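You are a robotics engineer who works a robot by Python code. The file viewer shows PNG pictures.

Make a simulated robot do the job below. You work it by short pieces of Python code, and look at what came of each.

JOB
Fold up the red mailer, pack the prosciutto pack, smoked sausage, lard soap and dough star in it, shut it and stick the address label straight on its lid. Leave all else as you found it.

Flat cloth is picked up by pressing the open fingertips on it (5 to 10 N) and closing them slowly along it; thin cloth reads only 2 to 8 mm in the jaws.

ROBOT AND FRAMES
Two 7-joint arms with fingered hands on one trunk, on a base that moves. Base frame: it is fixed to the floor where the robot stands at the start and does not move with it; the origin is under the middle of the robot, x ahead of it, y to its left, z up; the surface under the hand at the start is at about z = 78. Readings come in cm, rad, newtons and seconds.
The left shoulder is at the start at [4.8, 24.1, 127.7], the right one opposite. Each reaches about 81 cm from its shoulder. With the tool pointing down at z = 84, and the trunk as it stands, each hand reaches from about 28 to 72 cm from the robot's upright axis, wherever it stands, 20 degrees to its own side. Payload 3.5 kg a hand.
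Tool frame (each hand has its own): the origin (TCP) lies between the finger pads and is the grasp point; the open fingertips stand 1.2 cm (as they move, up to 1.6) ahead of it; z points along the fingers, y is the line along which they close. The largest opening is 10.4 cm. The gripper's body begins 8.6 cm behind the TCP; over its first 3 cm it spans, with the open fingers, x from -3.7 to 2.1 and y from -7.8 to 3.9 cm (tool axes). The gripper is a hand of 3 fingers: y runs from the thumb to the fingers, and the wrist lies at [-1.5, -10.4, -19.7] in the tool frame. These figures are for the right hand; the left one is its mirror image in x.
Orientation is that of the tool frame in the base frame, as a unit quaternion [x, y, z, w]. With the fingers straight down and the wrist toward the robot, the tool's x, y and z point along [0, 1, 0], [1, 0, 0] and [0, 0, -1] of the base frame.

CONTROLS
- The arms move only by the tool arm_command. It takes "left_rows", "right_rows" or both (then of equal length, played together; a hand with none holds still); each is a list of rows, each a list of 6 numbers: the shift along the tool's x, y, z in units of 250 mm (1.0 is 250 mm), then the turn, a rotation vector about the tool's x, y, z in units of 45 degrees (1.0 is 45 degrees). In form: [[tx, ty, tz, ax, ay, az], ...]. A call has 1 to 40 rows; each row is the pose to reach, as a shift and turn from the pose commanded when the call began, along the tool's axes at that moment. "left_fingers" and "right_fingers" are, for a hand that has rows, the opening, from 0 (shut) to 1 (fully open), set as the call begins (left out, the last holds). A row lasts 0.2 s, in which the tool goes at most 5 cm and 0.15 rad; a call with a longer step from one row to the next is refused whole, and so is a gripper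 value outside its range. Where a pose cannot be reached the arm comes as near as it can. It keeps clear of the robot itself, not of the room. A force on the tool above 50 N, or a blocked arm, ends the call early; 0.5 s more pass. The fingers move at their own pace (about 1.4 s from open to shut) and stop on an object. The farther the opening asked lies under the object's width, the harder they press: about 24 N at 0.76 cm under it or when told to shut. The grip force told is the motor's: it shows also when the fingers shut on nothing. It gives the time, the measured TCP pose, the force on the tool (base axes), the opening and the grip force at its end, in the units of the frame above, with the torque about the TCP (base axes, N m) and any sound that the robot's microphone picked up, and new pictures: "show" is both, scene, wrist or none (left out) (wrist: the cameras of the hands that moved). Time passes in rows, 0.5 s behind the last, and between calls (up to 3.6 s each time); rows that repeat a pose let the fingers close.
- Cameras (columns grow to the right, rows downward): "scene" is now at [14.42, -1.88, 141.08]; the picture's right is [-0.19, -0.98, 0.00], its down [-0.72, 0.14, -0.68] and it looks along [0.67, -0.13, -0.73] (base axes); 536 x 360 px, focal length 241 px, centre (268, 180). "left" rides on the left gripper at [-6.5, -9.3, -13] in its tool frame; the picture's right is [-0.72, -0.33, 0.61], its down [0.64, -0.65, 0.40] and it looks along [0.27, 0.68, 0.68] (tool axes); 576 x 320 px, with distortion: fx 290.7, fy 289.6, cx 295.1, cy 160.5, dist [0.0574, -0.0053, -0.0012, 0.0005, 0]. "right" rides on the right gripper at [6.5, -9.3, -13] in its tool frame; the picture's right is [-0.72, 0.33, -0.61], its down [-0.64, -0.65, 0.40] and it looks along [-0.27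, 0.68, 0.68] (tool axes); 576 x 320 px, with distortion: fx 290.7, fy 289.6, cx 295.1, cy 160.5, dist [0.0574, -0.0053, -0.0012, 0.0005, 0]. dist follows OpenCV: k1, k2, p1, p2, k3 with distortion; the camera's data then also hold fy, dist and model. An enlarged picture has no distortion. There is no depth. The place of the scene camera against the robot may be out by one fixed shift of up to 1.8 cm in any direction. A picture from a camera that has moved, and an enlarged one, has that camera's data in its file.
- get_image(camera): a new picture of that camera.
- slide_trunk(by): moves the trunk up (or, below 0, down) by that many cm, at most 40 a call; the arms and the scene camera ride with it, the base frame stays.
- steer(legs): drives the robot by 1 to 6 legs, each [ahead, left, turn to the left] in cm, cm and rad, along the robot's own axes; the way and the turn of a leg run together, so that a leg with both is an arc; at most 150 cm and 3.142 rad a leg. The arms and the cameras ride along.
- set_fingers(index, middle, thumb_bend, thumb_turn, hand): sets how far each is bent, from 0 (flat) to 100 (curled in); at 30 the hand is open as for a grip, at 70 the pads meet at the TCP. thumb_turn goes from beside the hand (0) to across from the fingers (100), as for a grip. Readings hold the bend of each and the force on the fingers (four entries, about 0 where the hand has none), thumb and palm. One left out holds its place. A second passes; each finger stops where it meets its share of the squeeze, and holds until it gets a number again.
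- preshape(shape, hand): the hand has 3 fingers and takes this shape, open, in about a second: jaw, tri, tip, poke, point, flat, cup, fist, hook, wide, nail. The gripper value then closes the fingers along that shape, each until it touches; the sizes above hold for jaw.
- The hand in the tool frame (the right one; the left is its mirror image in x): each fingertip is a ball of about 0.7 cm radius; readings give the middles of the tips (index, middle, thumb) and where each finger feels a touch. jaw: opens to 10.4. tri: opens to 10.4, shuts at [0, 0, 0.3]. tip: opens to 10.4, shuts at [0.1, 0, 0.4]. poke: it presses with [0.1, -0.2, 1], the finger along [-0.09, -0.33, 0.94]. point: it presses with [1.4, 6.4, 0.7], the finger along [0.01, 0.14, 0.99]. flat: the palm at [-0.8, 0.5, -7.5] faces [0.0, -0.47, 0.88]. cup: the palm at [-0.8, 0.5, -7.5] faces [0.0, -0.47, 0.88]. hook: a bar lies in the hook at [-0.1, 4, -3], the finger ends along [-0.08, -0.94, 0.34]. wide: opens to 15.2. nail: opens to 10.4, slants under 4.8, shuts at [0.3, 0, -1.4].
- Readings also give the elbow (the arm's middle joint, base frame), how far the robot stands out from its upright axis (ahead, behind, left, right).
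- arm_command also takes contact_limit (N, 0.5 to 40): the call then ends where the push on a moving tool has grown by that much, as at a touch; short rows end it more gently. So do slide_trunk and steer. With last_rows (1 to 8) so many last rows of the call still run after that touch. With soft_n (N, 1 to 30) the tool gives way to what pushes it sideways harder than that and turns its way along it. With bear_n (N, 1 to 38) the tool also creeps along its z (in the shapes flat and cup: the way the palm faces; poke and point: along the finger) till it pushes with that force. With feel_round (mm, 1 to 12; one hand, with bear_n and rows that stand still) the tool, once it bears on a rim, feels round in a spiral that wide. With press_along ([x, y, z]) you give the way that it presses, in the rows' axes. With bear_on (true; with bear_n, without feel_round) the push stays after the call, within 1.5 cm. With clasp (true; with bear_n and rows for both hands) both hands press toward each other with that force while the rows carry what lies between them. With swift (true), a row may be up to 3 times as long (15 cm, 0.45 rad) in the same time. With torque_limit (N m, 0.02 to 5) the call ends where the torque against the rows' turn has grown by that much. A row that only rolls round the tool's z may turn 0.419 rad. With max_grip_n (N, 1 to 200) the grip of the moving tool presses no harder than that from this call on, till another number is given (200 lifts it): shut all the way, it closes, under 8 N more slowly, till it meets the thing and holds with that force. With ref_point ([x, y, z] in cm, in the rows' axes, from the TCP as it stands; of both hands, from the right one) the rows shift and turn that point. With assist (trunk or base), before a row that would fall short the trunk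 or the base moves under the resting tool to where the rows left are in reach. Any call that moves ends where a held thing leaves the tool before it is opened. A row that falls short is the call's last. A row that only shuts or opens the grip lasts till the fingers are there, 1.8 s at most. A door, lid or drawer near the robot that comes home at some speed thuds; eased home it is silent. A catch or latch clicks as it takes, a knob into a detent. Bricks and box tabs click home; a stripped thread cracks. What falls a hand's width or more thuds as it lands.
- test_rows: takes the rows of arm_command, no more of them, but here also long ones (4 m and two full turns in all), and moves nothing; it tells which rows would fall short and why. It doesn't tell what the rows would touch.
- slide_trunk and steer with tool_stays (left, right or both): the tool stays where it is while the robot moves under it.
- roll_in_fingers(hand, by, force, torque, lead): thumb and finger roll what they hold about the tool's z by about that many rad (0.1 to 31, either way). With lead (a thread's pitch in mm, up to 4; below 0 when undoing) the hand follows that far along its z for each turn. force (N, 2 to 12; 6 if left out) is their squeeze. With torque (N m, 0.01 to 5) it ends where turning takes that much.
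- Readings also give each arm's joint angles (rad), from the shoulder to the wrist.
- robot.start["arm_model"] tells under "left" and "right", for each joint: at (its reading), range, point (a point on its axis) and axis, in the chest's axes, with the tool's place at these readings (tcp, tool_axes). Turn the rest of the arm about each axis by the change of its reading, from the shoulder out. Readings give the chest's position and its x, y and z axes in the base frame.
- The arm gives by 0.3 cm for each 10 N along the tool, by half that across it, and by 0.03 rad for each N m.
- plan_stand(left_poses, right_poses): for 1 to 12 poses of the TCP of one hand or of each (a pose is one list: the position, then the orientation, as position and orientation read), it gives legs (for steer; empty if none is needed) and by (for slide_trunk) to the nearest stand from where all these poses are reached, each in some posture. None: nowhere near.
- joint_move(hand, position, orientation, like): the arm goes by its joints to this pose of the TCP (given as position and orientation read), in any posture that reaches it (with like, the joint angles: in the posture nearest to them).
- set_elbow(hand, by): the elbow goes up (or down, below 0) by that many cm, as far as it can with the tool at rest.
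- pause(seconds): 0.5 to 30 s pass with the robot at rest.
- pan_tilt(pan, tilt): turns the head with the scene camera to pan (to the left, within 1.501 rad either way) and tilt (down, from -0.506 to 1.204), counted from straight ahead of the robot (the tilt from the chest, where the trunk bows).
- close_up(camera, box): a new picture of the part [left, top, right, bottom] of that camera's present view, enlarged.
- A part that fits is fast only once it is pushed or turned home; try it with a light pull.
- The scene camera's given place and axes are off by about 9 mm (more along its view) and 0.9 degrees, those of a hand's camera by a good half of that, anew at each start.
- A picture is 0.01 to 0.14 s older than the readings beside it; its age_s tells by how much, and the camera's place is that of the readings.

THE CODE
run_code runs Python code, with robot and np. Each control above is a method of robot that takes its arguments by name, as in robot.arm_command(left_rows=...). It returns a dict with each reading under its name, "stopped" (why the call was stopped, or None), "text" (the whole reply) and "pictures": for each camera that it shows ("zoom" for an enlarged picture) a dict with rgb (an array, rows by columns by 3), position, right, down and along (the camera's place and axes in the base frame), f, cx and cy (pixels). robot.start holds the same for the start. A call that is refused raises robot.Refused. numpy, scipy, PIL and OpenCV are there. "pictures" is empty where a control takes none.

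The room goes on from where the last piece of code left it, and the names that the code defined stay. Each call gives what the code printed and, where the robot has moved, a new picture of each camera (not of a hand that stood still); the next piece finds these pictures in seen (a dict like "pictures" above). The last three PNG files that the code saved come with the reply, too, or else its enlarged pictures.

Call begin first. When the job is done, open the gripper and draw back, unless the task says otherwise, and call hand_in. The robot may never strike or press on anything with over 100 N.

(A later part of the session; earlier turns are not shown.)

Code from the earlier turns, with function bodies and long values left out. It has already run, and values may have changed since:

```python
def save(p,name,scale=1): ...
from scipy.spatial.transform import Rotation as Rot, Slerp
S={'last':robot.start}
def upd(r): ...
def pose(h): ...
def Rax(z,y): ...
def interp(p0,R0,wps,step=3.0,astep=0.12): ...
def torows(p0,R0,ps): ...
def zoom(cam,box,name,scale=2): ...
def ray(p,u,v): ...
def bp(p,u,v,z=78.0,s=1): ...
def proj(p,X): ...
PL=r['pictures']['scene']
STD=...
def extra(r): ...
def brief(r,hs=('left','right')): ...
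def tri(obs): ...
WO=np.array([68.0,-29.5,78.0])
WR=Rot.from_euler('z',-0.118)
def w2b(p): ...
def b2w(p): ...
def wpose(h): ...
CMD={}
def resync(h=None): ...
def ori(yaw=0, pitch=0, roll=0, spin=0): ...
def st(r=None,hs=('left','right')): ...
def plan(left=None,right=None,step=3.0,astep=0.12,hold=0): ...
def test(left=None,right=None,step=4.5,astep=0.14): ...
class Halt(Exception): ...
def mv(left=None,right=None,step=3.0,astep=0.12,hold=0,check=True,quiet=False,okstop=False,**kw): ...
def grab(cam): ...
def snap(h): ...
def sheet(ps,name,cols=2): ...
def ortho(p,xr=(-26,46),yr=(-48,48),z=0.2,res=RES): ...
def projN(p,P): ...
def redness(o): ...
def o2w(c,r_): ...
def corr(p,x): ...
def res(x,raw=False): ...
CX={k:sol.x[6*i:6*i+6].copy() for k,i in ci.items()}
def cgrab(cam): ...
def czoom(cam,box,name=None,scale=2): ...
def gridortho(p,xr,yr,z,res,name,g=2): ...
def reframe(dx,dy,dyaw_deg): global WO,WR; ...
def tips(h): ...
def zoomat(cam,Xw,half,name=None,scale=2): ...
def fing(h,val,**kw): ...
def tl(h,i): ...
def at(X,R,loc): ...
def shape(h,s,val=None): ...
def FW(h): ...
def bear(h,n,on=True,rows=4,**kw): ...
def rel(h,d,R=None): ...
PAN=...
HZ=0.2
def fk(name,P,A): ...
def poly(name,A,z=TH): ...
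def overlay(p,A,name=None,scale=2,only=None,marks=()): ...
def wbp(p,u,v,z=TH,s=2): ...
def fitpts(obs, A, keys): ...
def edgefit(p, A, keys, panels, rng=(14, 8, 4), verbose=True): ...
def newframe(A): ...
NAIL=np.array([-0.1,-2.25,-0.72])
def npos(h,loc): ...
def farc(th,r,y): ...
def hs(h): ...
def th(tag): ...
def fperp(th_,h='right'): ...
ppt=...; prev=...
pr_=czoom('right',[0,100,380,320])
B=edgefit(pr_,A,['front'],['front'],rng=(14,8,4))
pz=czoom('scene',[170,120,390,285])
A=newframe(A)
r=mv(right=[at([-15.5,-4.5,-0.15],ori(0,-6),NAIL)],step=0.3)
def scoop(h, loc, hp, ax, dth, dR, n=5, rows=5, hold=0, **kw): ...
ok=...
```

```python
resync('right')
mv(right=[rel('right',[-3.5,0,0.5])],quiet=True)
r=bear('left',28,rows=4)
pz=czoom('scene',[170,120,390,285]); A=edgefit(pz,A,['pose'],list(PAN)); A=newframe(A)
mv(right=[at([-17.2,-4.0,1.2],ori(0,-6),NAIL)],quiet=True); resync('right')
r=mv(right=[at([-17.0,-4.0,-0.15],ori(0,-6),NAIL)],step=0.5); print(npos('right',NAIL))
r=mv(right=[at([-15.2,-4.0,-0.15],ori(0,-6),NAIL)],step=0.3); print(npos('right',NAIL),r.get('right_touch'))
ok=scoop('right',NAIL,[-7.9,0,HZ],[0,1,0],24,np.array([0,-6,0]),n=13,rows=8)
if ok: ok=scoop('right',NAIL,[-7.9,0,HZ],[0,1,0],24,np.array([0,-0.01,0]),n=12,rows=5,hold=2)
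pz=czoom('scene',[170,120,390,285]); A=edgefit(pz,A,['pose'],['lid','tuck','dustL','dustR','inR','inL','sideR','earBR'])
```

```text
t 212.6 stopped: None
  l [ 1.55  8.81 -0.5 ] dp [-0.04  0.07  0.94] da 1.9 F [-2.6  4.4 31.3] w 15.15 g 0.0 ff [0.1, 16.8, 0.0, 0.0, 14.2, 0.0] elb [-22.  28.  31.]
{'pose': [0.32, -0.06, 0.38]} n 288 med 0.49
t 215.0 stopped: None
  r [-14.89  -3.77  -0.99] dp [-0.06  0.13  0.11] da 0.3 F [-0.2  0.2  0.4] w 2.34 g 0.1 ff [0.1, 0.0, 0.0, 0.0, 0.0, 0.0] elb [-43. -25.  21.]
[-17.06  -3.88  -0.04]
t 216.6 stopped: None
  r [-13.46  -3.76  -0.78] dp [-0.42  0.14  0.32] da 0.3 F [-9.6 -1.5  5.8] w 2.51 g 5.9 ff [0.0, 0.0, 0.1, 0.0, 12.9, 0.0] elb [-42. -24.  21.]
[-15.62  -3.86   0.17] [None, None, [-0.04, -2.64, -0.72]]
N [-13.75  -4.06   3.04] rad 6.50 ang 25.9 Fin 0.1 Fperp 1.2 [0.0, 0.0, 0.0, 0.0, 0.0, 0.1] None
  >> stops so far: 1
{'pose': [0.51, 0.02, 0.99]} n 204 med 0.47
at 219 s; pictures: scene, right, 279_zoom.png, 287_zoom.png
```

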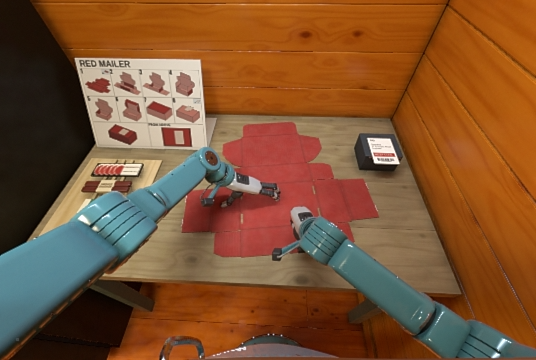

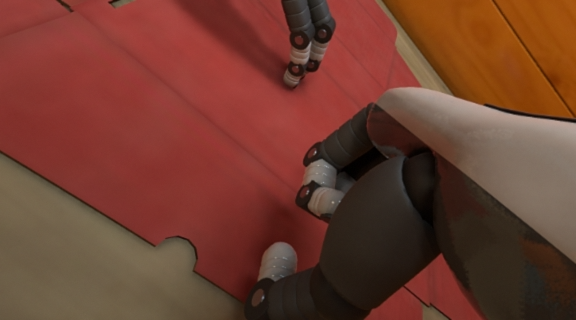

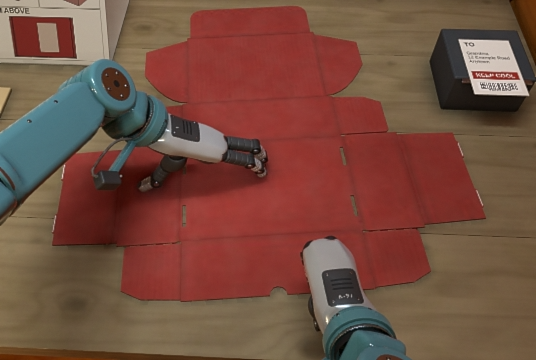

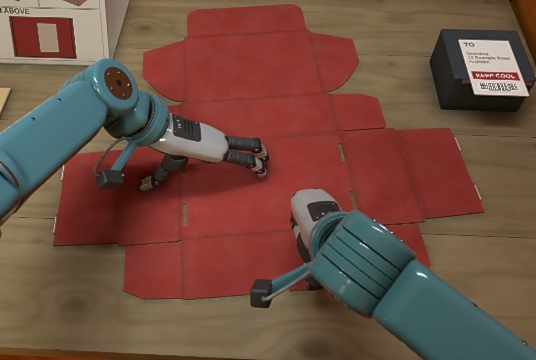

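```python
A=newframe(A); resync()
mv(right=[([-12,-16,12],ori(0,0))],quiet=True)
r=upd(robot.set_elbow(hand='right',by=-3)); st(r,('right',))
ps=cgrab('scene'); save(ps,'a.png',2); print(WO,WR.as_euler('zyx',degrees=True))
```

```text
t 221.4 stopped: None
  r [-12.   -16.02  12.13] dp [ 0.   -0.02  0.13] da 0.4 F [-0.4 -0.3 -0.5] w 2.34 g 0.2 ff [0.0, 0.0, 0.0, 0.1, 0.1, 0.1] elb [-46. -30.  22.]
  >> the right forearm leant on something, up to 14 N
[ 67.91 -29.53  78.  ] [-2.48  0.   -0.  ]
at 221 s; pictures: scene, right, a.png
```

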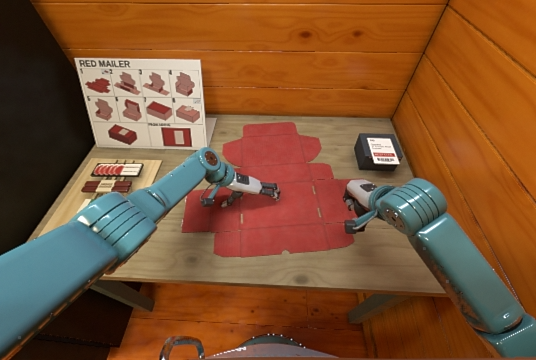

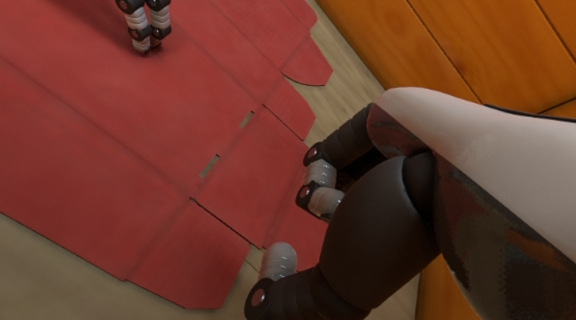

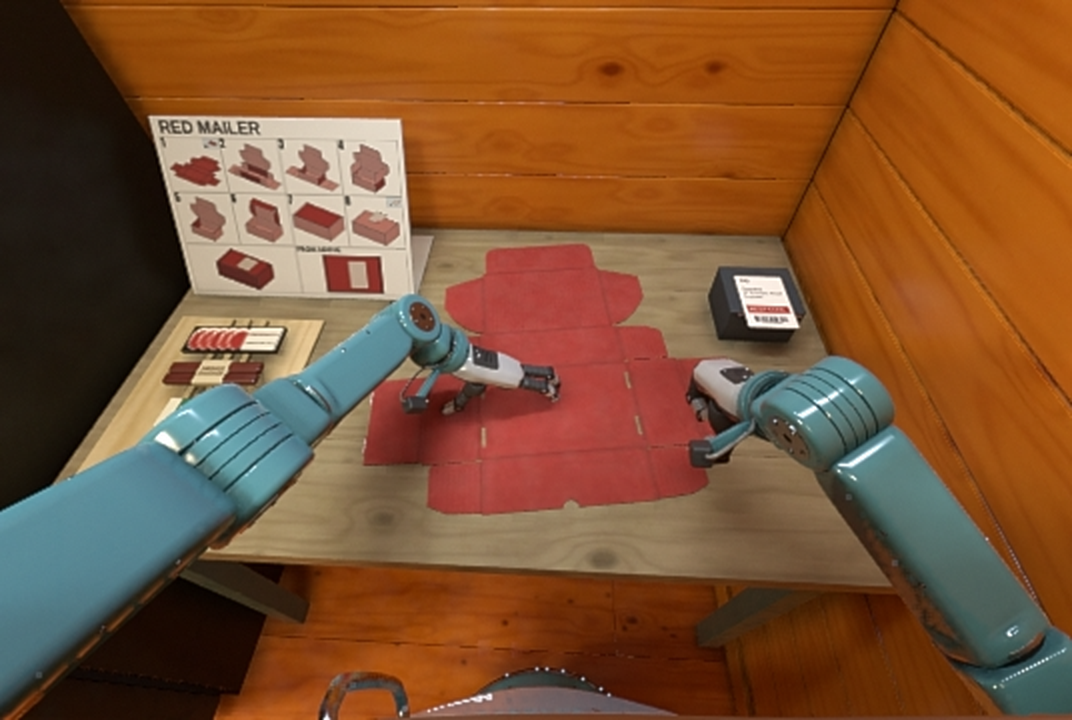

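```python
e=[bp(ps,u,v,78,2) for u,v in [(230,556),(480,569),(700,579),(880,587)]]; print(np.array(e))
ang=np.arctan2(*(e[0]-e[-1])[:2][::-1])-np.pi/2; print(np.degrees(ang))
TR=Rot.from_euler('z',ang); TO=e[1]+TR.apply([0,1,0])*((WO-e[1])@TR.apply([0,1,0])); print(TO)
def b2t(p): return TR.inv().apply(np.array(p,float)-TO)
def t2b(p): return TO+TR.apply(np.array(p,float))
for k,(u,v) in {'backR':(783,237),'backL':(440,231),'rightedge':(833,360),'trayBR':(324,319),'trayBL':(181,316),'sheetR':(412,301),'sheetL':(191,293),'sheetBR':(432,236),'dispFL':(721,339),'dispFR':(794,341),'leftedge':(110,418)}.items(): print(k,b2t(bp(ps,u,v,78,2)))
L=S['last']; print('box',b2t(WO),'robot',b2t([*L['robot x, y, heading'][:2],78]),np.degrees(L['robot x, y, heading'][2]-ang),'elbow',b2t(L['right_elbow']))
print('scanner stop elbow',b2t([15.66,-60.23,109.5]))
for k,(u,v) in {'fridge_floor_corner':(545,497),'fridge2':(455,385)}.items(): print(k,b2t(bp(corr(PL,CX['scene']),u,v,0,2)))
```

```text
[[ 51.26  15.77  78.  ]
 [ 45.61 -16.15  78.  ]
 [ 40.99 -43.19  78.  ]
 [ 37.35 -64.67  78.  ]]
-9.814510063084327
[ 44.01 -25.4   78.  ]
backR [ 67.65 -45.68   0.  ]
backL [67.27 25.96  0.  ]
rightedge [ 35.44 -45.51   0.  ]
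trayBR [41.38 42.73  0.  ]
trayBL [41.13 69.27  0.  ]
sheetR [46.47 27.67  0.  ]
sheetL [47.04 70.33  0.  ]
sheetBR [65.55 27.36  0.  ]
dispFL [ 39.34 -27.82   0.  ]
dispFR [ 39.36 -40.21   0.  ]
leftedge [19.55 69.62  0.  ]
box [24.26 -0.    0.  ] robot [-28.38  -0.13   0.  ] 3.2254954190798593 elbow [-17.19 -35.86  22.47]
scanner stop elbow [-22.   -39.15  31.5 ]
fridge_floor_corner [-11.02  74.01 -78.  ]
fridge2 [-18.76 125.75 -78.  ]
at 221 s; pictures: none, as the robot has not moved
```

```python
def t2w(p): return b2w(t2b(p))
def w2t(p): return b2t(w2b(p))
def boxT(): return b2t(WO)[:2].round(2), round(float((TR.inv()*WR).as_euler('zyx',degrees=True)[0]),2)
def st(r=None,hs=('left','right')):
    r=r or S['last']
    print('t',r.get('t'),'stopped:',r.get('stopped'))
    for h in hs:
        p,R=wpose(h); L=S['last']
        e=np.degrees((CMD[h][1].inv()*R).magnitude())
        print(' ',h[0],p,'dp',p-CMD[h][0],'da %.1f'%e,'F',WR.inv().apply(L[h+'_force']).round(1),'w',L[h+'_width'],'ff',L[h+'_finger forces'],'elbT',b2t(L[h+'_elbow']).round(0))
    for l in r['text'].split('\n'):
        if not l.startswith(STD+('stops so far','stopped in')): print('  >>',l)
def extra(r):
    for l in r['text'].split('\n'):
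        if not l.startswith(STD+('stops so far',)): print('  >>',l)
def carry(h,tx,ty,tyaw):
    # pose of the hand if the box frame goes to this place in the table frame
    p,R=CMD[h]; Rn=WR.inv()*TR*Rot.from_euler('z',tyaw,degrees=True); o=t2w([tx,ty,0])
    return (o+Rn.apply(p),Rn*R)
r=bear('left',12,rows=4); resync('left')
w=[carry('left',15,3,2),carry('left',13,10,0)]
r=mv(left=w,step=1.0,bear_n=12)
pz=czoom('scene',[120,130,380,305])
g=t2w([13,10,0]); A=edgefit(pz,{'pose':(g[0],g[1],-boxT()[1])},['pose'],list(PAN),rng=(25,14,8,4)); _=overlay(pz,A,'a.png'); A=newframe(A); print(boxT())
```

```text
t 222.9 stopped: None
  l [ 0.84  8.84 -0.55] dp [ 0.05 -0.01  0.39] da 0.6 F [ 3.3 -0.8 13.1] w 15.16 ff [0.1, 8.0, 0.0, 0.1, 5.2, 0.1] elbT [-2. 26. 30.]
t 226.8 stopped: None
  l [-8.1  19.73 -0.48] dp [ 0.01 -0.08  0.36] da 0.1 F [ 0.5 -5.4 12. ] w 15.2 ff [0.1, 7.8, 0.0, 0.1, 3.9, 0.0] elbT [-11.  38.  27.]
{'pose': [-10.85, 13.03, 1.34]} n 169 med 0.76
(array([11.83, 11.54]), 8.68)
at 227 s; pictures: scene, left, a.png
```

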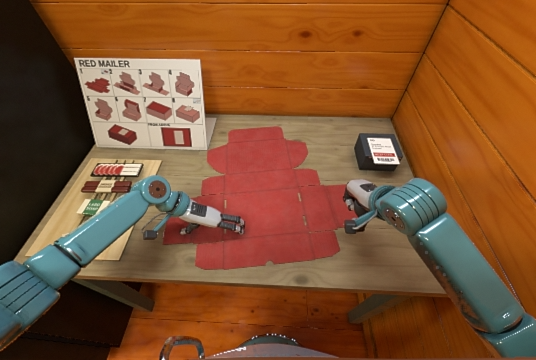

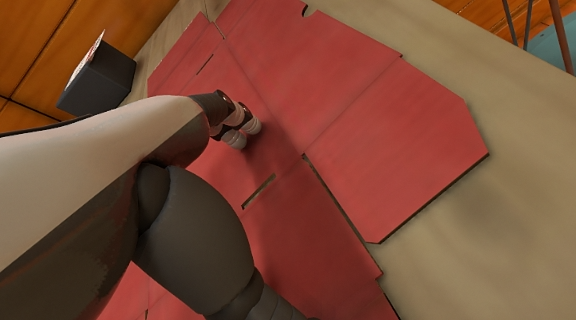

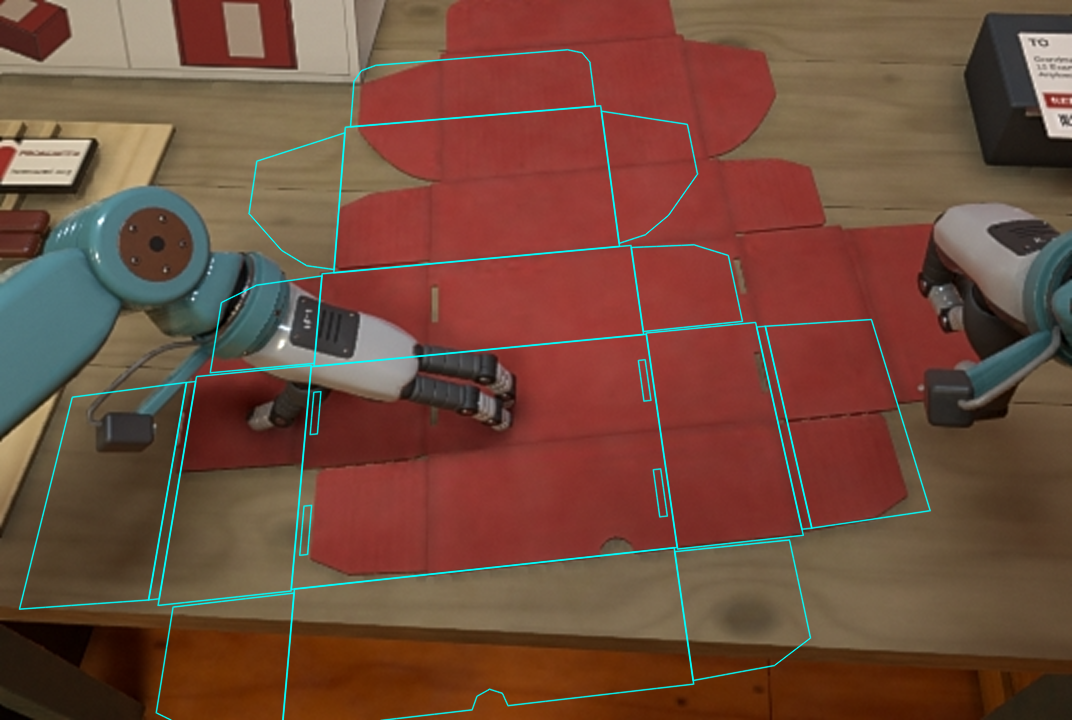

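```python
A=fitpts([(pz,'base',(-7.9,12.25),424,456),(pz,'base',(-7.9,-12.25),786,420),(pz,'base',(7.9,-12.25),738,233),(pz,'front',(-16,0),617,552)],{'pose':(8,-8,0)},['pose'])
A=edgefit(pz,A,['pose'],list(PAN),rng=(6,4)); A=newframe(A); print(boxT())
resync(); mv(left=[rel('left',[0,0,6])],quiet=True); resync()
shape('left','nail',0.4); hs('left')
shape('right','nail',0.4); hs('right')
```

```text
{'pose': [8.1, -8.43, 0.08]} res [ 3.1 -1.2 -5.5 -1.8  0.8  2.3  1.5  1.9]
{'pose': [8.07, -8.33, -0.05]} n 243 med 0.49
(array([21.07,  4.53]), 8.62)
nail [64.0, 93.0, 42.0, 100.0] [[-0.16, 2.81, -1.36], [0.96, -0.41, -4.66], [-0.08, -2.8, -1.47]] 4.21 [0.0, 0.0, 0.0, 0.1, 0.0, 0.1]
nail [63.0, 93.0, 41.0, 100.0] [[0.05, 2.79, -1.42], [-0.88, -0.36, -4.7], [0.15, -2.87, -1.53]] 4.19 [0.0, 0.0, 0.0, 0.0, 0.0, 0.0]
at 236 s; pictures: scene, right, left
```

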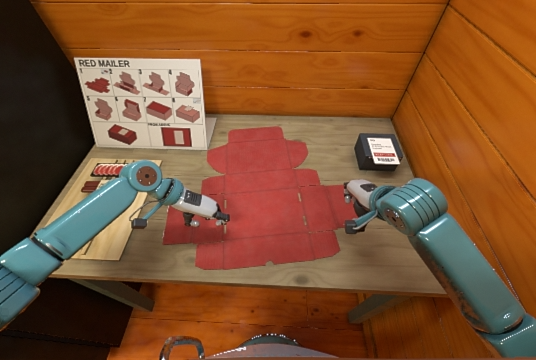

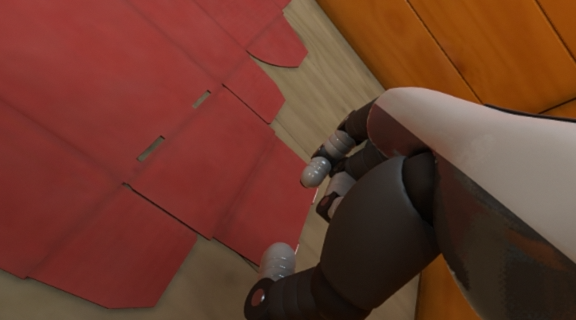

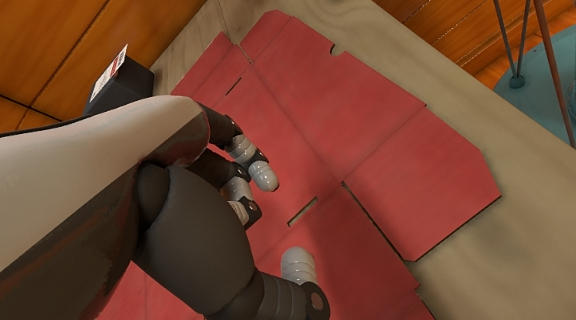

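```python
def robotT():
    L=S['last']; x,y,a=L['robot x, y, heading']; return b2t([x,y,78])[:2], np.degrees(a-ang)
def drive(tx,ty,th=0,**kw):
    p,a=robotT(); d=Rot.from_euler('z',-a,degrees=True).apply([tx-p[0],ty-p[1],0]); legs=[[float(d[0]),float(d[1]),0]]
    if abs(th-a)>0.5: legs.append([0,0,float(np.radians(th-a))])
    r=upd(robot.steer(legs=legs,**kw)); resync(); st(r); print('robot',robotT())
    if r['stopped']: raise Halt('steer')
    return r
mv(left=[rel('left',[0,-2,5])],quiet=True)
drive(-28,10,0)
pz=czoom('scene',[170,120,430,295]); B=edgefit(pz,A,['pose'],list(PAN)); A=newframe(B); print(boxT())
Rn=ori(0,-10)
mv(left=[at([10.5,21.5,4],Rn,tl('left',0))],right=[at([10.5,-21.5,4],Rn,tl('right',0))])
resync()
for h in ('left','right'):
    mv(**{h:[rel(h,[0,0,-2.3])]},quiet=True)
    r=mv(**{h:[rel(h,[0,0,-0.95])]},step=0.25); print(tips(h),r.get(h+'_touch'))
pz=czoom('scene',[170,120,430,295]); _=overlay(pz,A,'a.png')
```

```text
t 238.1 stopped: None
  l [-2.97 20.77  9.7 ] dp [0. 0. 0.] da 0.0 F [-0.3  0.2 -0.5] w 4.21 ff [0.0, 0.1, 0.1, 0.0, 0.0, 0.1] elbT [-7. 50. 29.]
  r [ -9.29 -12.96  12.01] dp [0. 0. 0.] da 0.0 F [1.  0.4 0.1] w 4.19 ff [0.0, 0.1, 0.0, 0.1, 0.0, 0.0] elbT [-18. -26.  23.]
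robot (array([-27.63,  10.48]), np.float64(-0.2695471312181616))
{'pose': [0.0, 0.12, -0.04]} n 290 med 0.51
(array([21.05,  4.65]), 8.59)
t 241.7 stopped: None
  l [ 7.57 21.64  3.31] dp [ 0.08 -0.02  0.16] da 0.1 F [0.5 0.5 1.1] w 4.21 ff [0.0, 0.0, 0.0, 0.1, 0.0, 0.2] elbT [-7. 40. 25.]
  r [  7.46 -21.45   3.25] dp [-0.05  0.1   0.16] da 0.4 F [ 0.  -0.2 -0.7] w 4.19 ff [0.0, 0.0, 0.0, 0.0, 0.0, 0.0] elbT [ -2. -21.  29.]
t 243.6 stopped: None
  l [ 7.6  21.66 -0.23] dp [ 0.03  0.02 -0.29] da 0.2 F [ 0.3  0.3 -0.4] w 4.21 ff [0.0, 0.0, 0.0, 0.0, 0.0, 0.1] elbT [-7. 39. 24.]
[[10.6  21.49  0.63]
 [ 8.   22.62  4.43]
 [ 5.1  21.58  1.7 ]] None
t 245.5 stopped: None
  r [  7.56 -21.42  -0.13] dp [ 0.1   0.02 -0.13] da 0.1 F [ 0.9  0.2 -0.1] w 4.19 ff [0.0, 0.1, 0.1, 0.0, 0.0, 0.0] elbT [ -1. -19.  30.]
[[ 10.55 -21.35   0.77]
 [  8.04 -22.29   4.56]
 [  5.   -21.29   1.88]] None
at 246 s; pictures: scene, right, left, a.png
```

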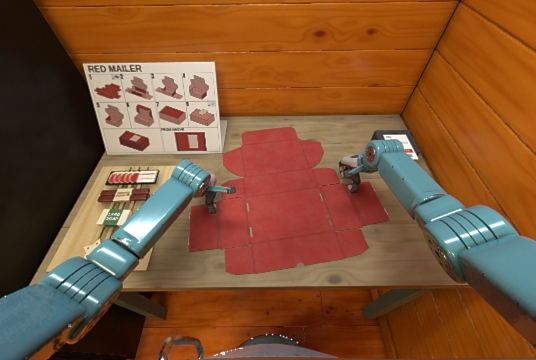

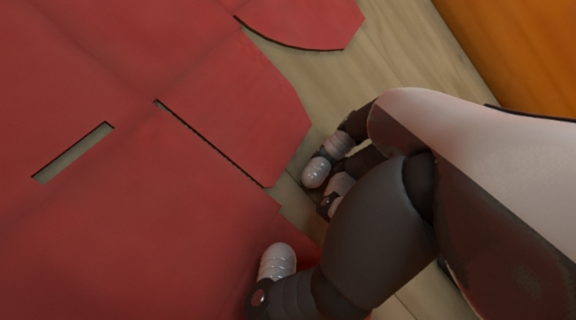

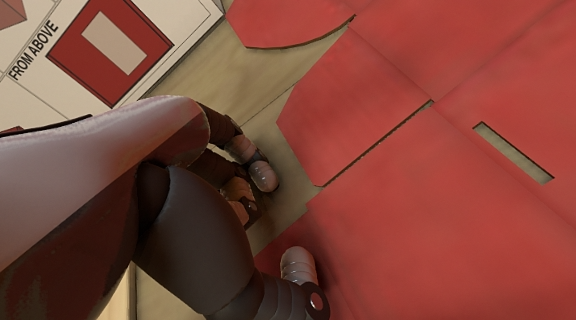

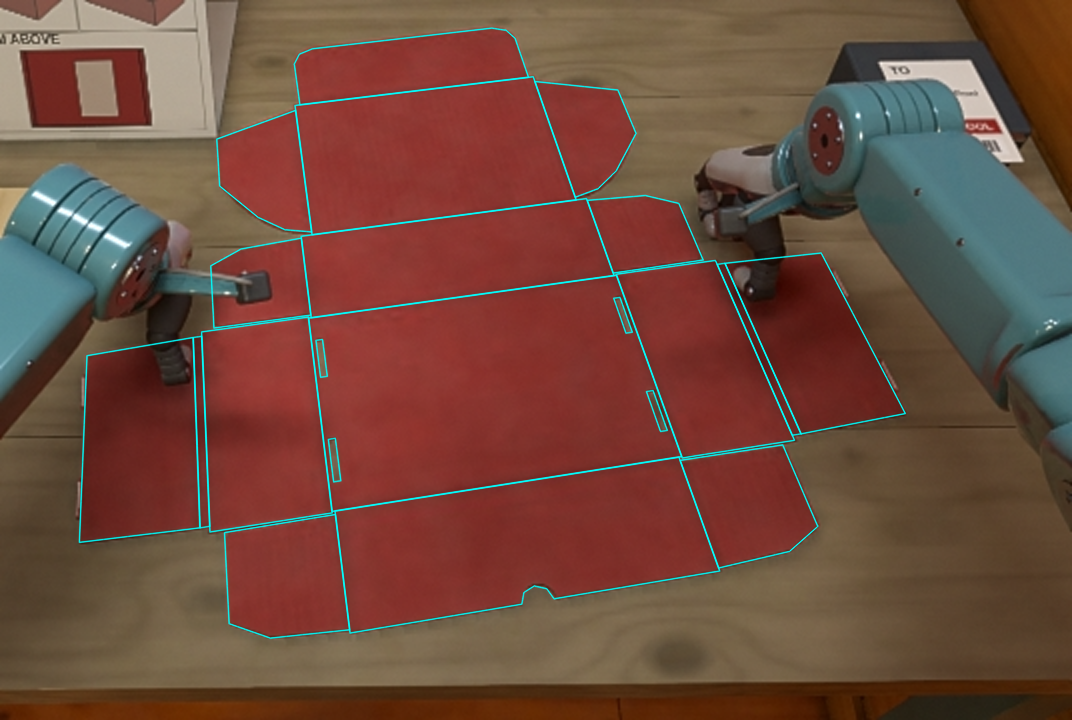

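```python
def touch(h,fi=0,d=(0,0,-0.08),n=12,thr=0.5):
    for k in range(n):
        r=mv(**{h:[rel(h,d)]},check=False,quiet=True)
        f=r[h+'_finger forces']
        if max(f)>thr: break
    print(h,'touch after',k+1,tips(h)[fi],f,r.get(h+'_touch'),tl(h,fi)); return r
for h in ('left','right'): touch(h)
r=mv(left=[rel('left',[-1.9,-1.3,0])],right=[rel('right',[-1.9,1.3,0])],step=0.5); print(tips('left')[0],tips('right')[0])
T0=boxT()
way=[(T0[0][0]+(12.8-T0[0][0])*s,T0[0][1]+(9.5-T0[0][1])*s,T0[1]*(1-s)) for s in (0.25,0.5)]
r=mv(left=[carry('left',*w) for w in way],right=[carry('right',*w) for w in way],step=0.8)
pz=czoom('scene',[170,120,430,295]); _=overlay(pz,A,'a.png')
```

```text
left touch after 2 [10.62 21.52  0.59] [1.2, 0.0, 0.1, 0.0, 0.0, 0.0] [[-0.37, 3.29, -0.84], None, None] [-0.16  2.81 -1.36]
right touch after 2 [ 10.56 -21.3    0.73] [1.9, 0.0, 0.0, 0.1, 0.1, 0.0] [[0.4, 3.21, -0.71], None, None] [ 0.05  2.79 -1.42]
t 248.3 stopped: None
  l [ 5.66 20.56 -0.23] dp [-0.02  0.22 -0.13] da 0.5 F [ 0.8 -0.7  2.4] w 4.21 ff [2.6, 0.0, 0.1, 0.0, 0.0, 0.0] elbT [-8. 39. 24.]
  r [  5.73 -20.1   -0.22] dp [ 0.17  0.04 -0.06] da 0.3 F [1.4 0.1 2.2] w 4.22 ff [2.4, 0.0, 0.0, 0.0, 0.0, 0.1] elbT [ -4. -20.  28.]
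[ 8.65 20.41  0.64] [  8.72 -20.03   0.7 ]
t 250.4 stopped: None
  l [ 3.49 22.77 -0.19] dp [ 0.03 -0.1  -0.09] da 0.2 F [1.2 0.5 3.4] w 4.16 ff [3.3, 0.0, 0.0, 0.0, 0.0, 0.0] elbT [-10.  42.  23.]
  r [  0.37 -17.47  -0.14] dp [0.06 0.02 0.02] da 0.4 F [ 1.3 -0.3  2.3] w 4.15 ff [2.4, 0.0, 0.1, 0.0, 0.0, 0.1] elbT [-10. -22.  24.]
at 250 s; pictures: scene, right, left, a.png
```

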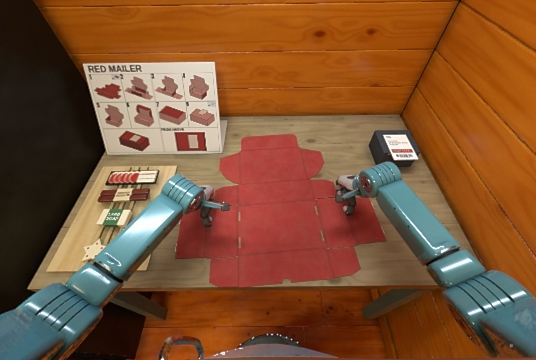

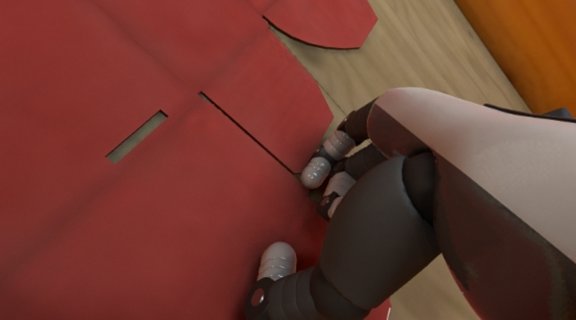

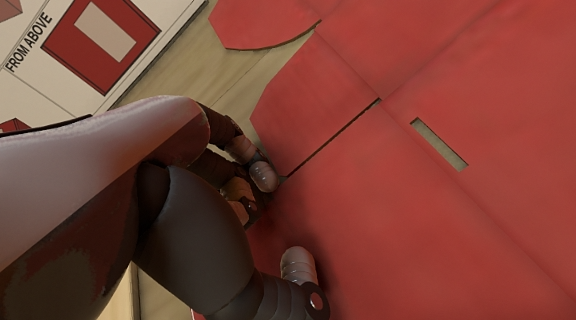

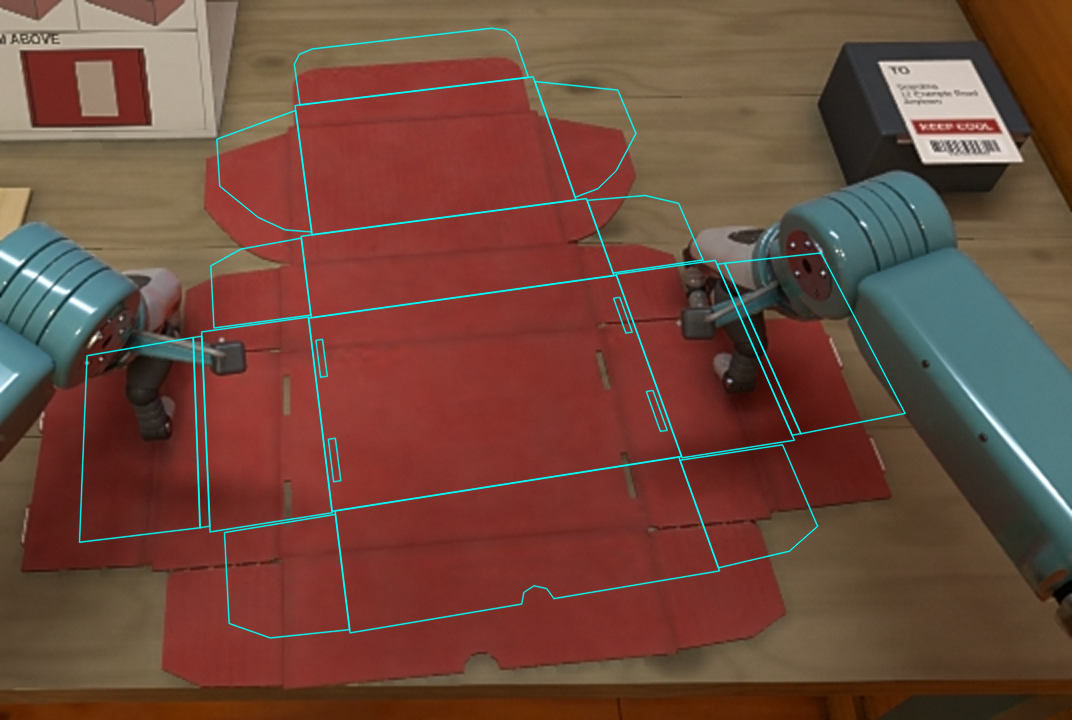

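```python
def guess(tx,ty,tyaw):
    g=t2w([tx,ty,0]); return {'pose':(g[0],g[1],tyaw-boxT()[1])}
A=edgefit(pz,guess(*way[-1]),['pose'],list(PAN)); A=newframe(A); print(boxT())
T0=boxT()
way=[(T0[0][0]+(12.8-T0[0][0])*s,T0[0][1]+(9.5-T0[0][1])*s,T0[1]*(1-s)) for s in (0.5,1)]
r=mv(left=[carry('left',*w) for w in way],right=[carry('right',*w) for w in way],step=0.8)
resync(); mv(left=[rel('left',[0.6,0,0.5]),rel('left',[0.6,0,8])],right=[rel('right',[0.6,0,0.5]),rel('right',[0.6,0,8])])
pz=czoom('scene',[150,130,410,305]); A=edgefit(pz,guess(*way[-1]),['pose'],list(PAN)); A=newframe(A); print(boxT()); _=overlay(pz,A,'a.png')
```

```text
{'pose': [-3.6, 3.14, -4.28]} n 287 med 0.57
(array([17.03,  7.21]), 4.31)
t 252.5 stopped: None
  l [ 3.09 22.44 -0.19] dp [ 0.06  0.1  -0.09] da 0.3 F [ 1.8 -0.2  2.1] w 4.14 ff [2.3, 0.0, 0.0, 0.1, 0.0, 0.0] elbT [-13.  45.  23.]
  r [  0.02 -18.07  -0.27] dp [ 0.16 -0.05 -0.11] da 0.7 F [ 1.4 -0.7  3.4] w 4.15 ff [2.9, 0.0, 0.0, 0.0, 0.0, 0.0] elbT [-15. -22.  22.]
t 253.8 stopped: None
  l [ 3.63 22.36  7.69] dp [-0.06 -0.08 -0.12] da 0.0 F [ 0.2 -0.7  0.9] w 4.2 ff [0.0, 0.0, 0.0, 0.1, 0.0, 0.1] elbT [-11.  46.  25.]
  r [  0.53 -17.97   7.66] dp [-0.09  0.1  -0.07] da 0.3 F [-0.4  0.6 -0.8] w 4.16 ff [0.0, 0.1, 0.0, 0.0, 0.0, 0.0] elbT [-13. -23.  23.]
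{'pose': [-4.03, 2.64, -4.32]} n 268 med 0.92
(array([12.81,  9.54]), -0.01)
at 254 s; pictures: scene, right, left, a.png
```

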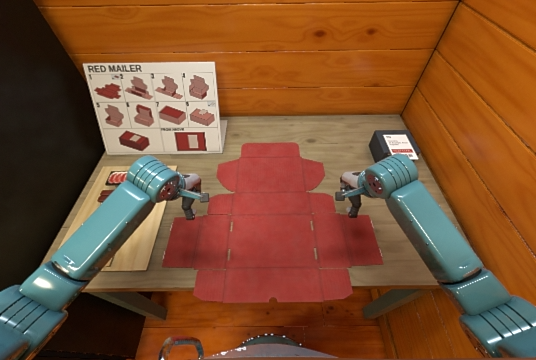

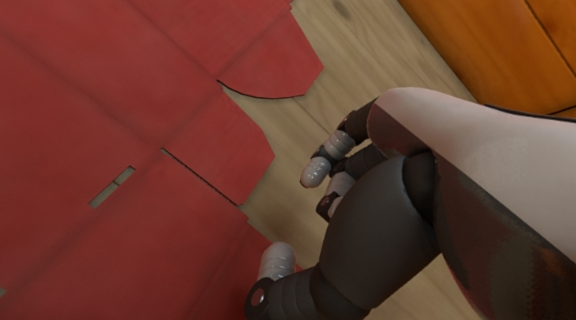

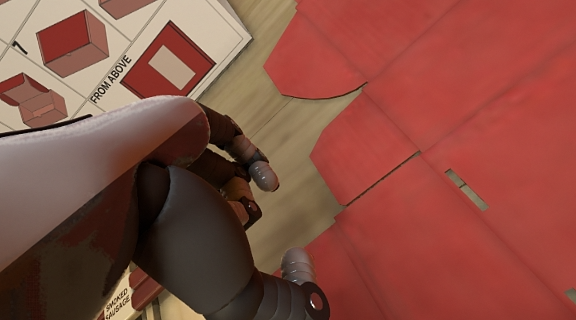

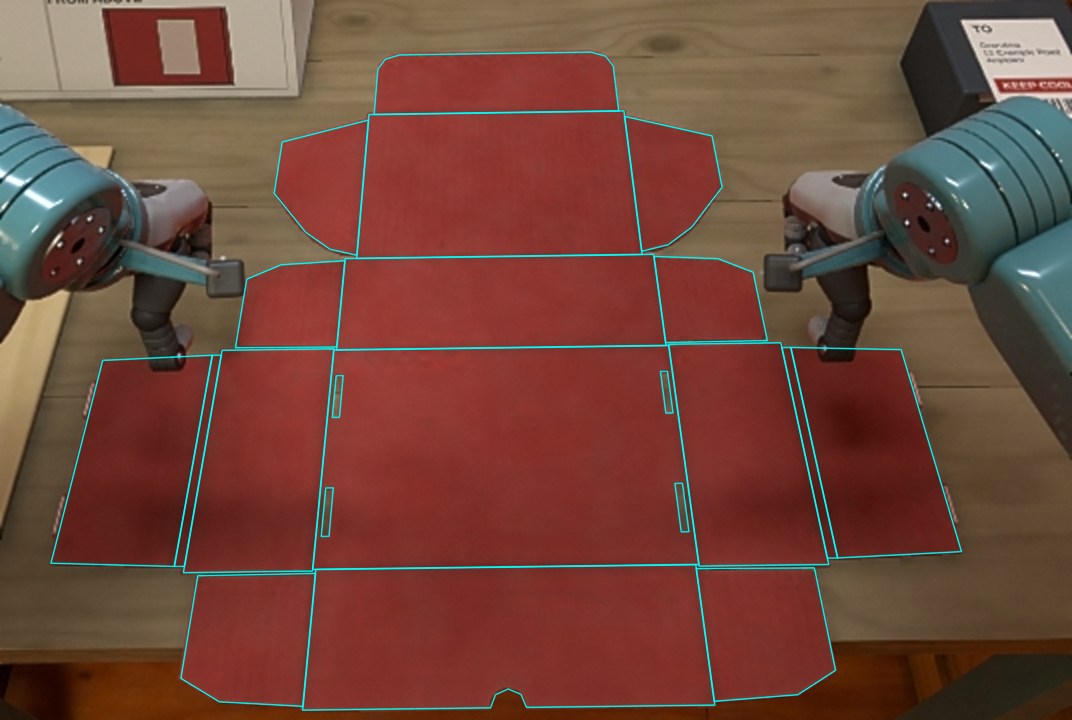

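```python
drive(-39,11,0)
shape('left','wide',1.0); hs('left')
r=upd(robot.set_fingers(index=95,hand='right')); hs('right')
pz=czoom('scene',[160,110,400,270]); A=edgefit(pz,A,['pose'],list(PAN)); A=newframe(A); print(boxT())
resync()
mv(left=[([3,10.5,6],ori(-80,0)),([3,10.5,0.6],None)])
r=bear('left',20,rows=6); print(tips('left'))
BALL=tl('right',2)
mv(right=[at([-15,-10,8],ori(10,10),BALL)])
mv(right=[at([-18.5,-5,4],ori(10,28),BALL)])
mv(right=[at([-18.5,-5,-1.5],ori(10,28),BALL)],step=1.5)
mv(right=[at([-15.2,-5,-1.5],ori(10,28),BALL)],step=0.8); print(tips('right'))
```

```text
t 255.5 stopped: None
  l [-5.1  20.81  7.69] dp [0. 0. 0.] da 0.0 F [0.6 0.3 0.1] w 4.2 ff [0.0, 0.0, 0.0, 0.0, 0.0, 0.0] elbT [-22.  47.  25.]
  r [ -5.13 -19.73   7.62] dp [0. 0. 0.] da 0.0 F [-0.1 -0.7  0.3] w 4.19 ff [0.1, 0.1, 0.0, 0.0, 0.1, 0.0] elbT [-24. -23.  23.]
robot (array([-39.36,  10.79]), np.float64(0.1888191048864958))
wide [15.0, 16.0, 0.0, 100.0] [[-0.6, 8.14, -1.41], [1.06, 8.3, -1.35], [0.07, -8.31, -1.55]] 15.16 [0.0, 0.0, 0.0, 0.0, 0.0, 0.0]
fingers [84.0, 93.0, 42.0, 100.0] [[0.61, -0.37, -3.03], [-0.88, -0.36, -4.7], [0.15, -2.87, -1.53]] 1.57 [0.0, 0.0, 0.1, 0.0, 0.0, 0.0]
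{'pose': [-0.04, 0.09, -0.1]} n 245 med 0.54
(array([12.77,  9.63]), -0.12)
t 262.6 stopped: None
  l [ 3.1  10.54  0.67] dp [0.1  0.04 0.07] da 0.5 F [-0.1  0.7  0.4] w 15.16 ff [0.0, 0.0, 0.0, 0.0, 0.0, 0.0] elbT [-9. 34. 33.]
t 263.2 stopped: None
  l [ 2.84 10.49  0.25] dp [-0.01 -0.    0.03] da 0.3 F [-0.6 -0.3  1.1] w 15.16 ff [0.1, 0.0, 0.0, 0.1, 0.0, 0.0] elbT [-9. 34. 34.]
  >> left hand out of reach, approached as far as the arm can: row 1 (row 1: the arm is stretched; short by 0.0 cm and 0.0 rad)
[[ 3.7   2.37  1.64]
 [ 5.36  2.51  1.58]
 [ 1.43 18.67  1.82]]
t 264.7 stopped: None
  r [-11.96  -9.86   6.96] dp [-0.03 -0.25 -0.03] da 0.3 F [-0.1  0.3 -0.5] w 2.33 ff [0.0, 0.1, 0.0, 0.1, 0.1, 0.0] elbT [-34. -21.  21.]
t 265.8 stopped: None
  r [-15.33  -4.54   3.74] dp [-0.06  0.04 -0.26] da 0.3 F [ 0.1 -0.4 -0.2] w 2.33 ff [0.0, 0.0, 0.0, 0.0, 0.1, 0.1] elbT [-43. -16.  21.]
t 267.0 stopped: None
  r [-15.36  -4.68  -1.59] dp [-0.09 -0.1  -0.09] da 0.4 F [-0.2 -0.  -0.1] w 2.33 ff [0.0, 0.1, 0.0, 0.0, 0.0, 0.1] elbT [-40. -18.  20.]
t 268.5 stopped: None
  r [-12.01  -4.73  -1.57] dp [-0.04 -0.15 -0.07] da 0.4 F [ 0.1 -0.6  0.3] w 2.33 ff [0.0, 0.0, 0.0, 0.1, 0.0, 0.0] elbT [-37. -17.  20.]
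[[-15.46  -4.99   2.15]
 [-14.36  -6.01   2.41]
 [-15.24  -5.13  -1.57]]
at 269 s; pictures: scene, right, left, 345_zoom.png
```

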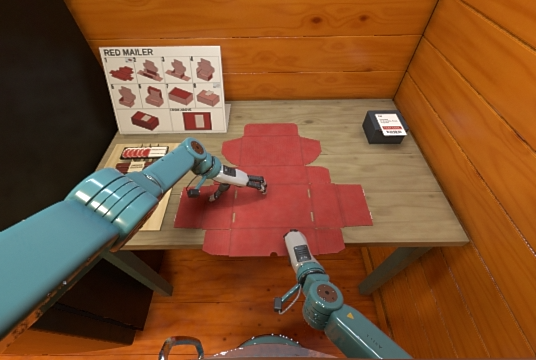

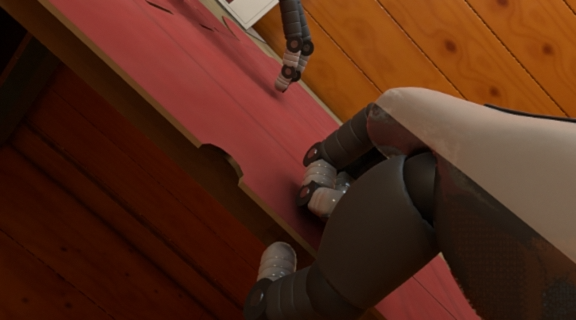

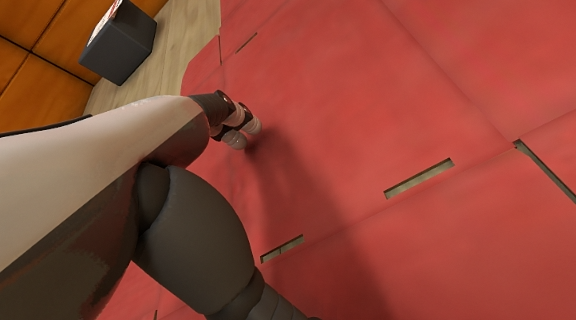

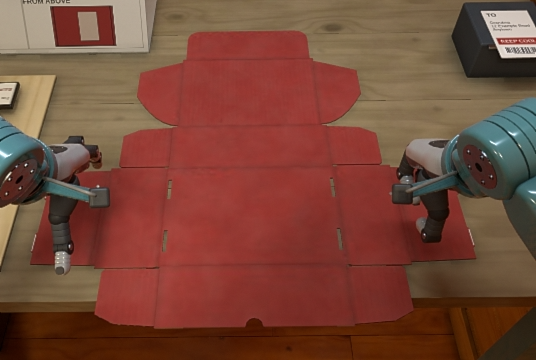

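```python
r=upd(robot.slide_trunk(by=-7,tool_stays='both')); resync(); st(r); print(r['chest position'],r['chest axes'][0])
r=bear('left',20,rows=6); print(tips('left'))
def wallpt(hp,out,th_,rad,d):
    # centre of a ball that lies d behind the inner face of a flap, folded th_ about hinge point hp; out = its flat outward direction
    t=np.radians(th_); out=np.array(out,float); up=np.array([0,0,1.])
    return np.array(hp,float)+rad*(out*np.cos(t)+up*np.sin(t))+d*(out*np.sin(t)-up*np.cos(t))
def fp(th_): return at(wallpt([-7.9,-5,HZ],[-1,0,0],th_,7.1,0.95),ori(10,np.interp(th_,[0,50,110,140],[28,28,10,0])),BALL)
prev=-5
for th_ in (10,20,35,60,90):
    r=mv(right=[fp(t) for t in np.linspace(prev,th_,4)[1:]],step=1,hold=6,quiet=True); prev=th_
    print(th_,tips('right')[2],r['right_finger forces'],fperp(th_),r.get('right_touch'))
pz=czoom('scene',[160,110,400,270]); A['front']=90; _=overlay(pz,A,'a.png')
```

```text
t 271.4 stopped: None
  l [ 3.14 10.48 -0.22] dp [0. 0. 0.] da 0.0 F [0.2 0.4 0. ] w 15.16 ff [0.1, 1.2, 0.1, 0.0, 0.1, 0.0] elbT [-10.  41.  24.]
  r [-12.02  -4.73  -1.58] dp [0. 0. 0.] da 0.0 F [-0.1  0.6 -0.4] w 2.33 ff [0.0, 0.1, 0.0, 0.1, 0.0, 0.0] elbT [-36. -20.  13.]
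[11.51, -8.71, 121.2] [0.9775, -0.1716, -0.1225]
t 273.2 stopped: None
  l [ 3.16 10.33 -0.71] dp [-0.06  0.06  0.68] da 1.2 F [-3.9  4.2 22.5] w 15.14 ff [0.0, 12.4, 0.1, 0.0, 9.3, 0.1] elbT [-10.  40.  24.]
[[ 3.95  2.1   0.79]
 [ 5.74  2.18  0.82]
 [ 1.62 18.53  0.71]]
10 [-15.18  -5.02   0.21] [0.0, 0.1, 0.0, 0.0, 2.2, 0.0] (2.61, -0.15) [None, None, [0.12, -2.63, -1.86]]
20 [-15.06  -4.98   1.43] [0.0, 0.0, 0.0, 0.1, 3.6, 0.0] (3.8, -1.55) [None, None, [0.07, -2.62, -1.77]]
35 [-14.45  -5.13   3.05] [0.1, 0.0, 0.0, 0.0, 4.3, 0.1] (4.03, -0.52) [None, None, [0.1, -2.51, -1.76]]
60 [-12.55  -5.1    5.53] [0.0, 0.0, 0.0, 0.0, 4.0, 0.0] (3.79, -1.62) [None, None, [0.03, -2.44, -1.51]]
90 [-9.09 -4.94  7.15] [0.1, 0.0, 0.0, 0.0, 3.3, 0.1] (2.48, -2.2) [None, None, [-0.22, -2.44, -0.84]]
at 284 s; pictures: scene, right, left, a.png
```

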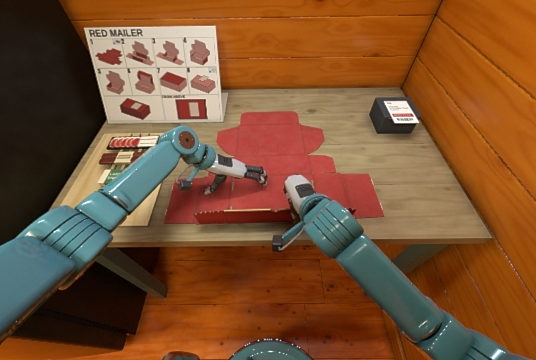

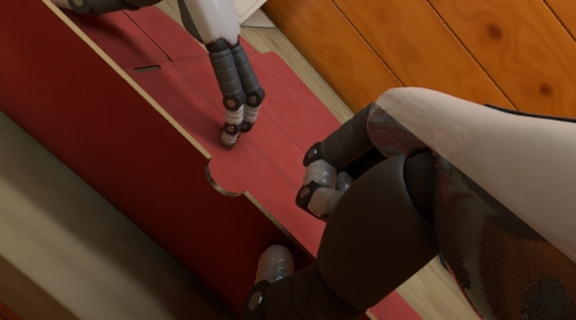

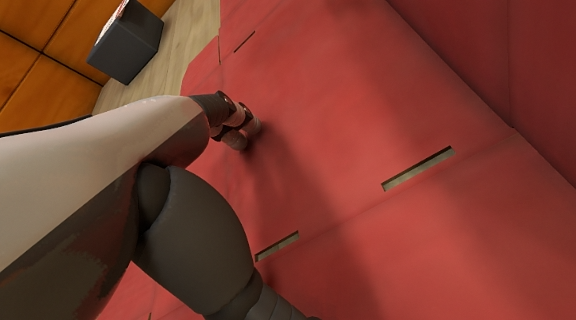

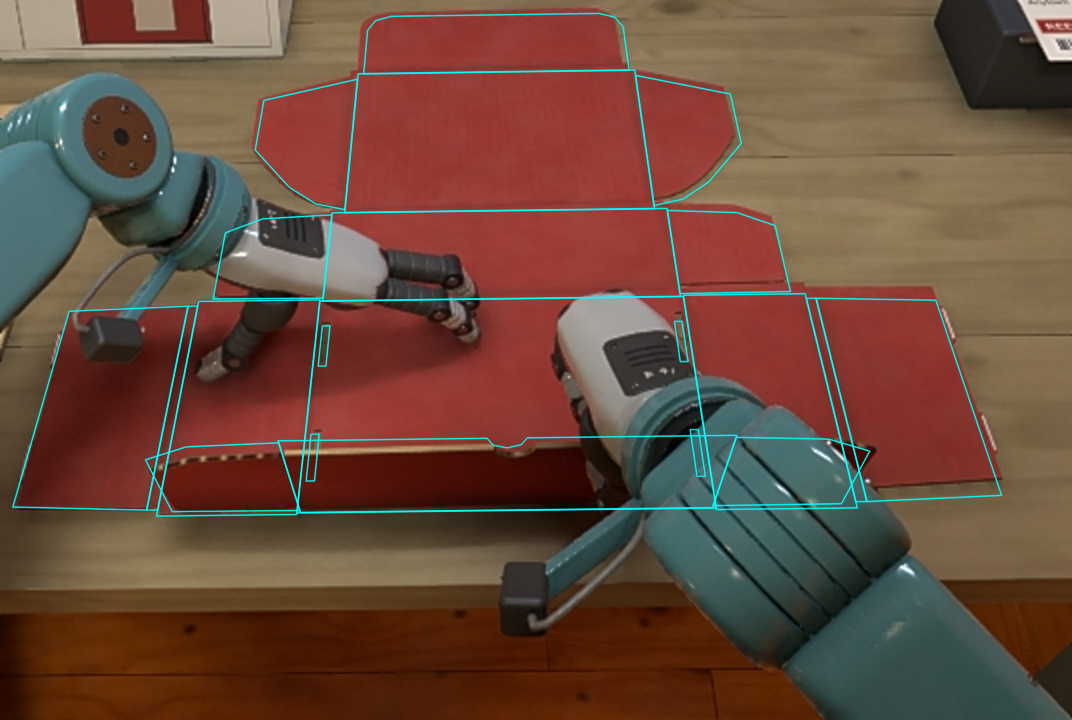

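```python
r=mv(right=[fp(t) for t in (100,112)],step=1,hold=6,quiet=True); print(tips('right')[2],r['right_finger forces'],fperp(112),r.get('right_touch'))
def edgepix(p,A,name): _=overlay(p,A,name)
p1=czoom('scene',[160,150,400,270]); A1=edgefit(p1,A,['pose'],['lid','tuck','dustL','dustR','inR','inL','sideR','earBR']); A1['front']=108; edgepix(p1,A1,'a.png')
for t in (104,96,88,80,70):
    r=mv(right=[fp(t)],step=1,hold=2,quiet=True); print(t,r['right_finger forces'][4])
p2=czoom('scene',[160,150,400,270]); A=edgefit(p2,A,['pose'],['lid','tuck','dustL','dustR','inR','inL','sideR','earBR']); A['front']=88; edgepix(p2,A,'b.png')
```

```text
[-6.44 -4.91  7.02] [0.0, 0.1, 0.0, 0.0, 3.2, 0.0] (2.0, -1.45) [None, None, [-0.15, -2.49, -0.67]]
{'pose': [0.5, -0.24, 1.31]} n 127 med 0.51
104 1.8
96 1.8
88 1.5
80 0.3
70 0.0
{'pose': [0.47, -0.15, 1.16]} n 145 med 0.63
at 291 s; pictures: scene, right, a.png, b.png
```

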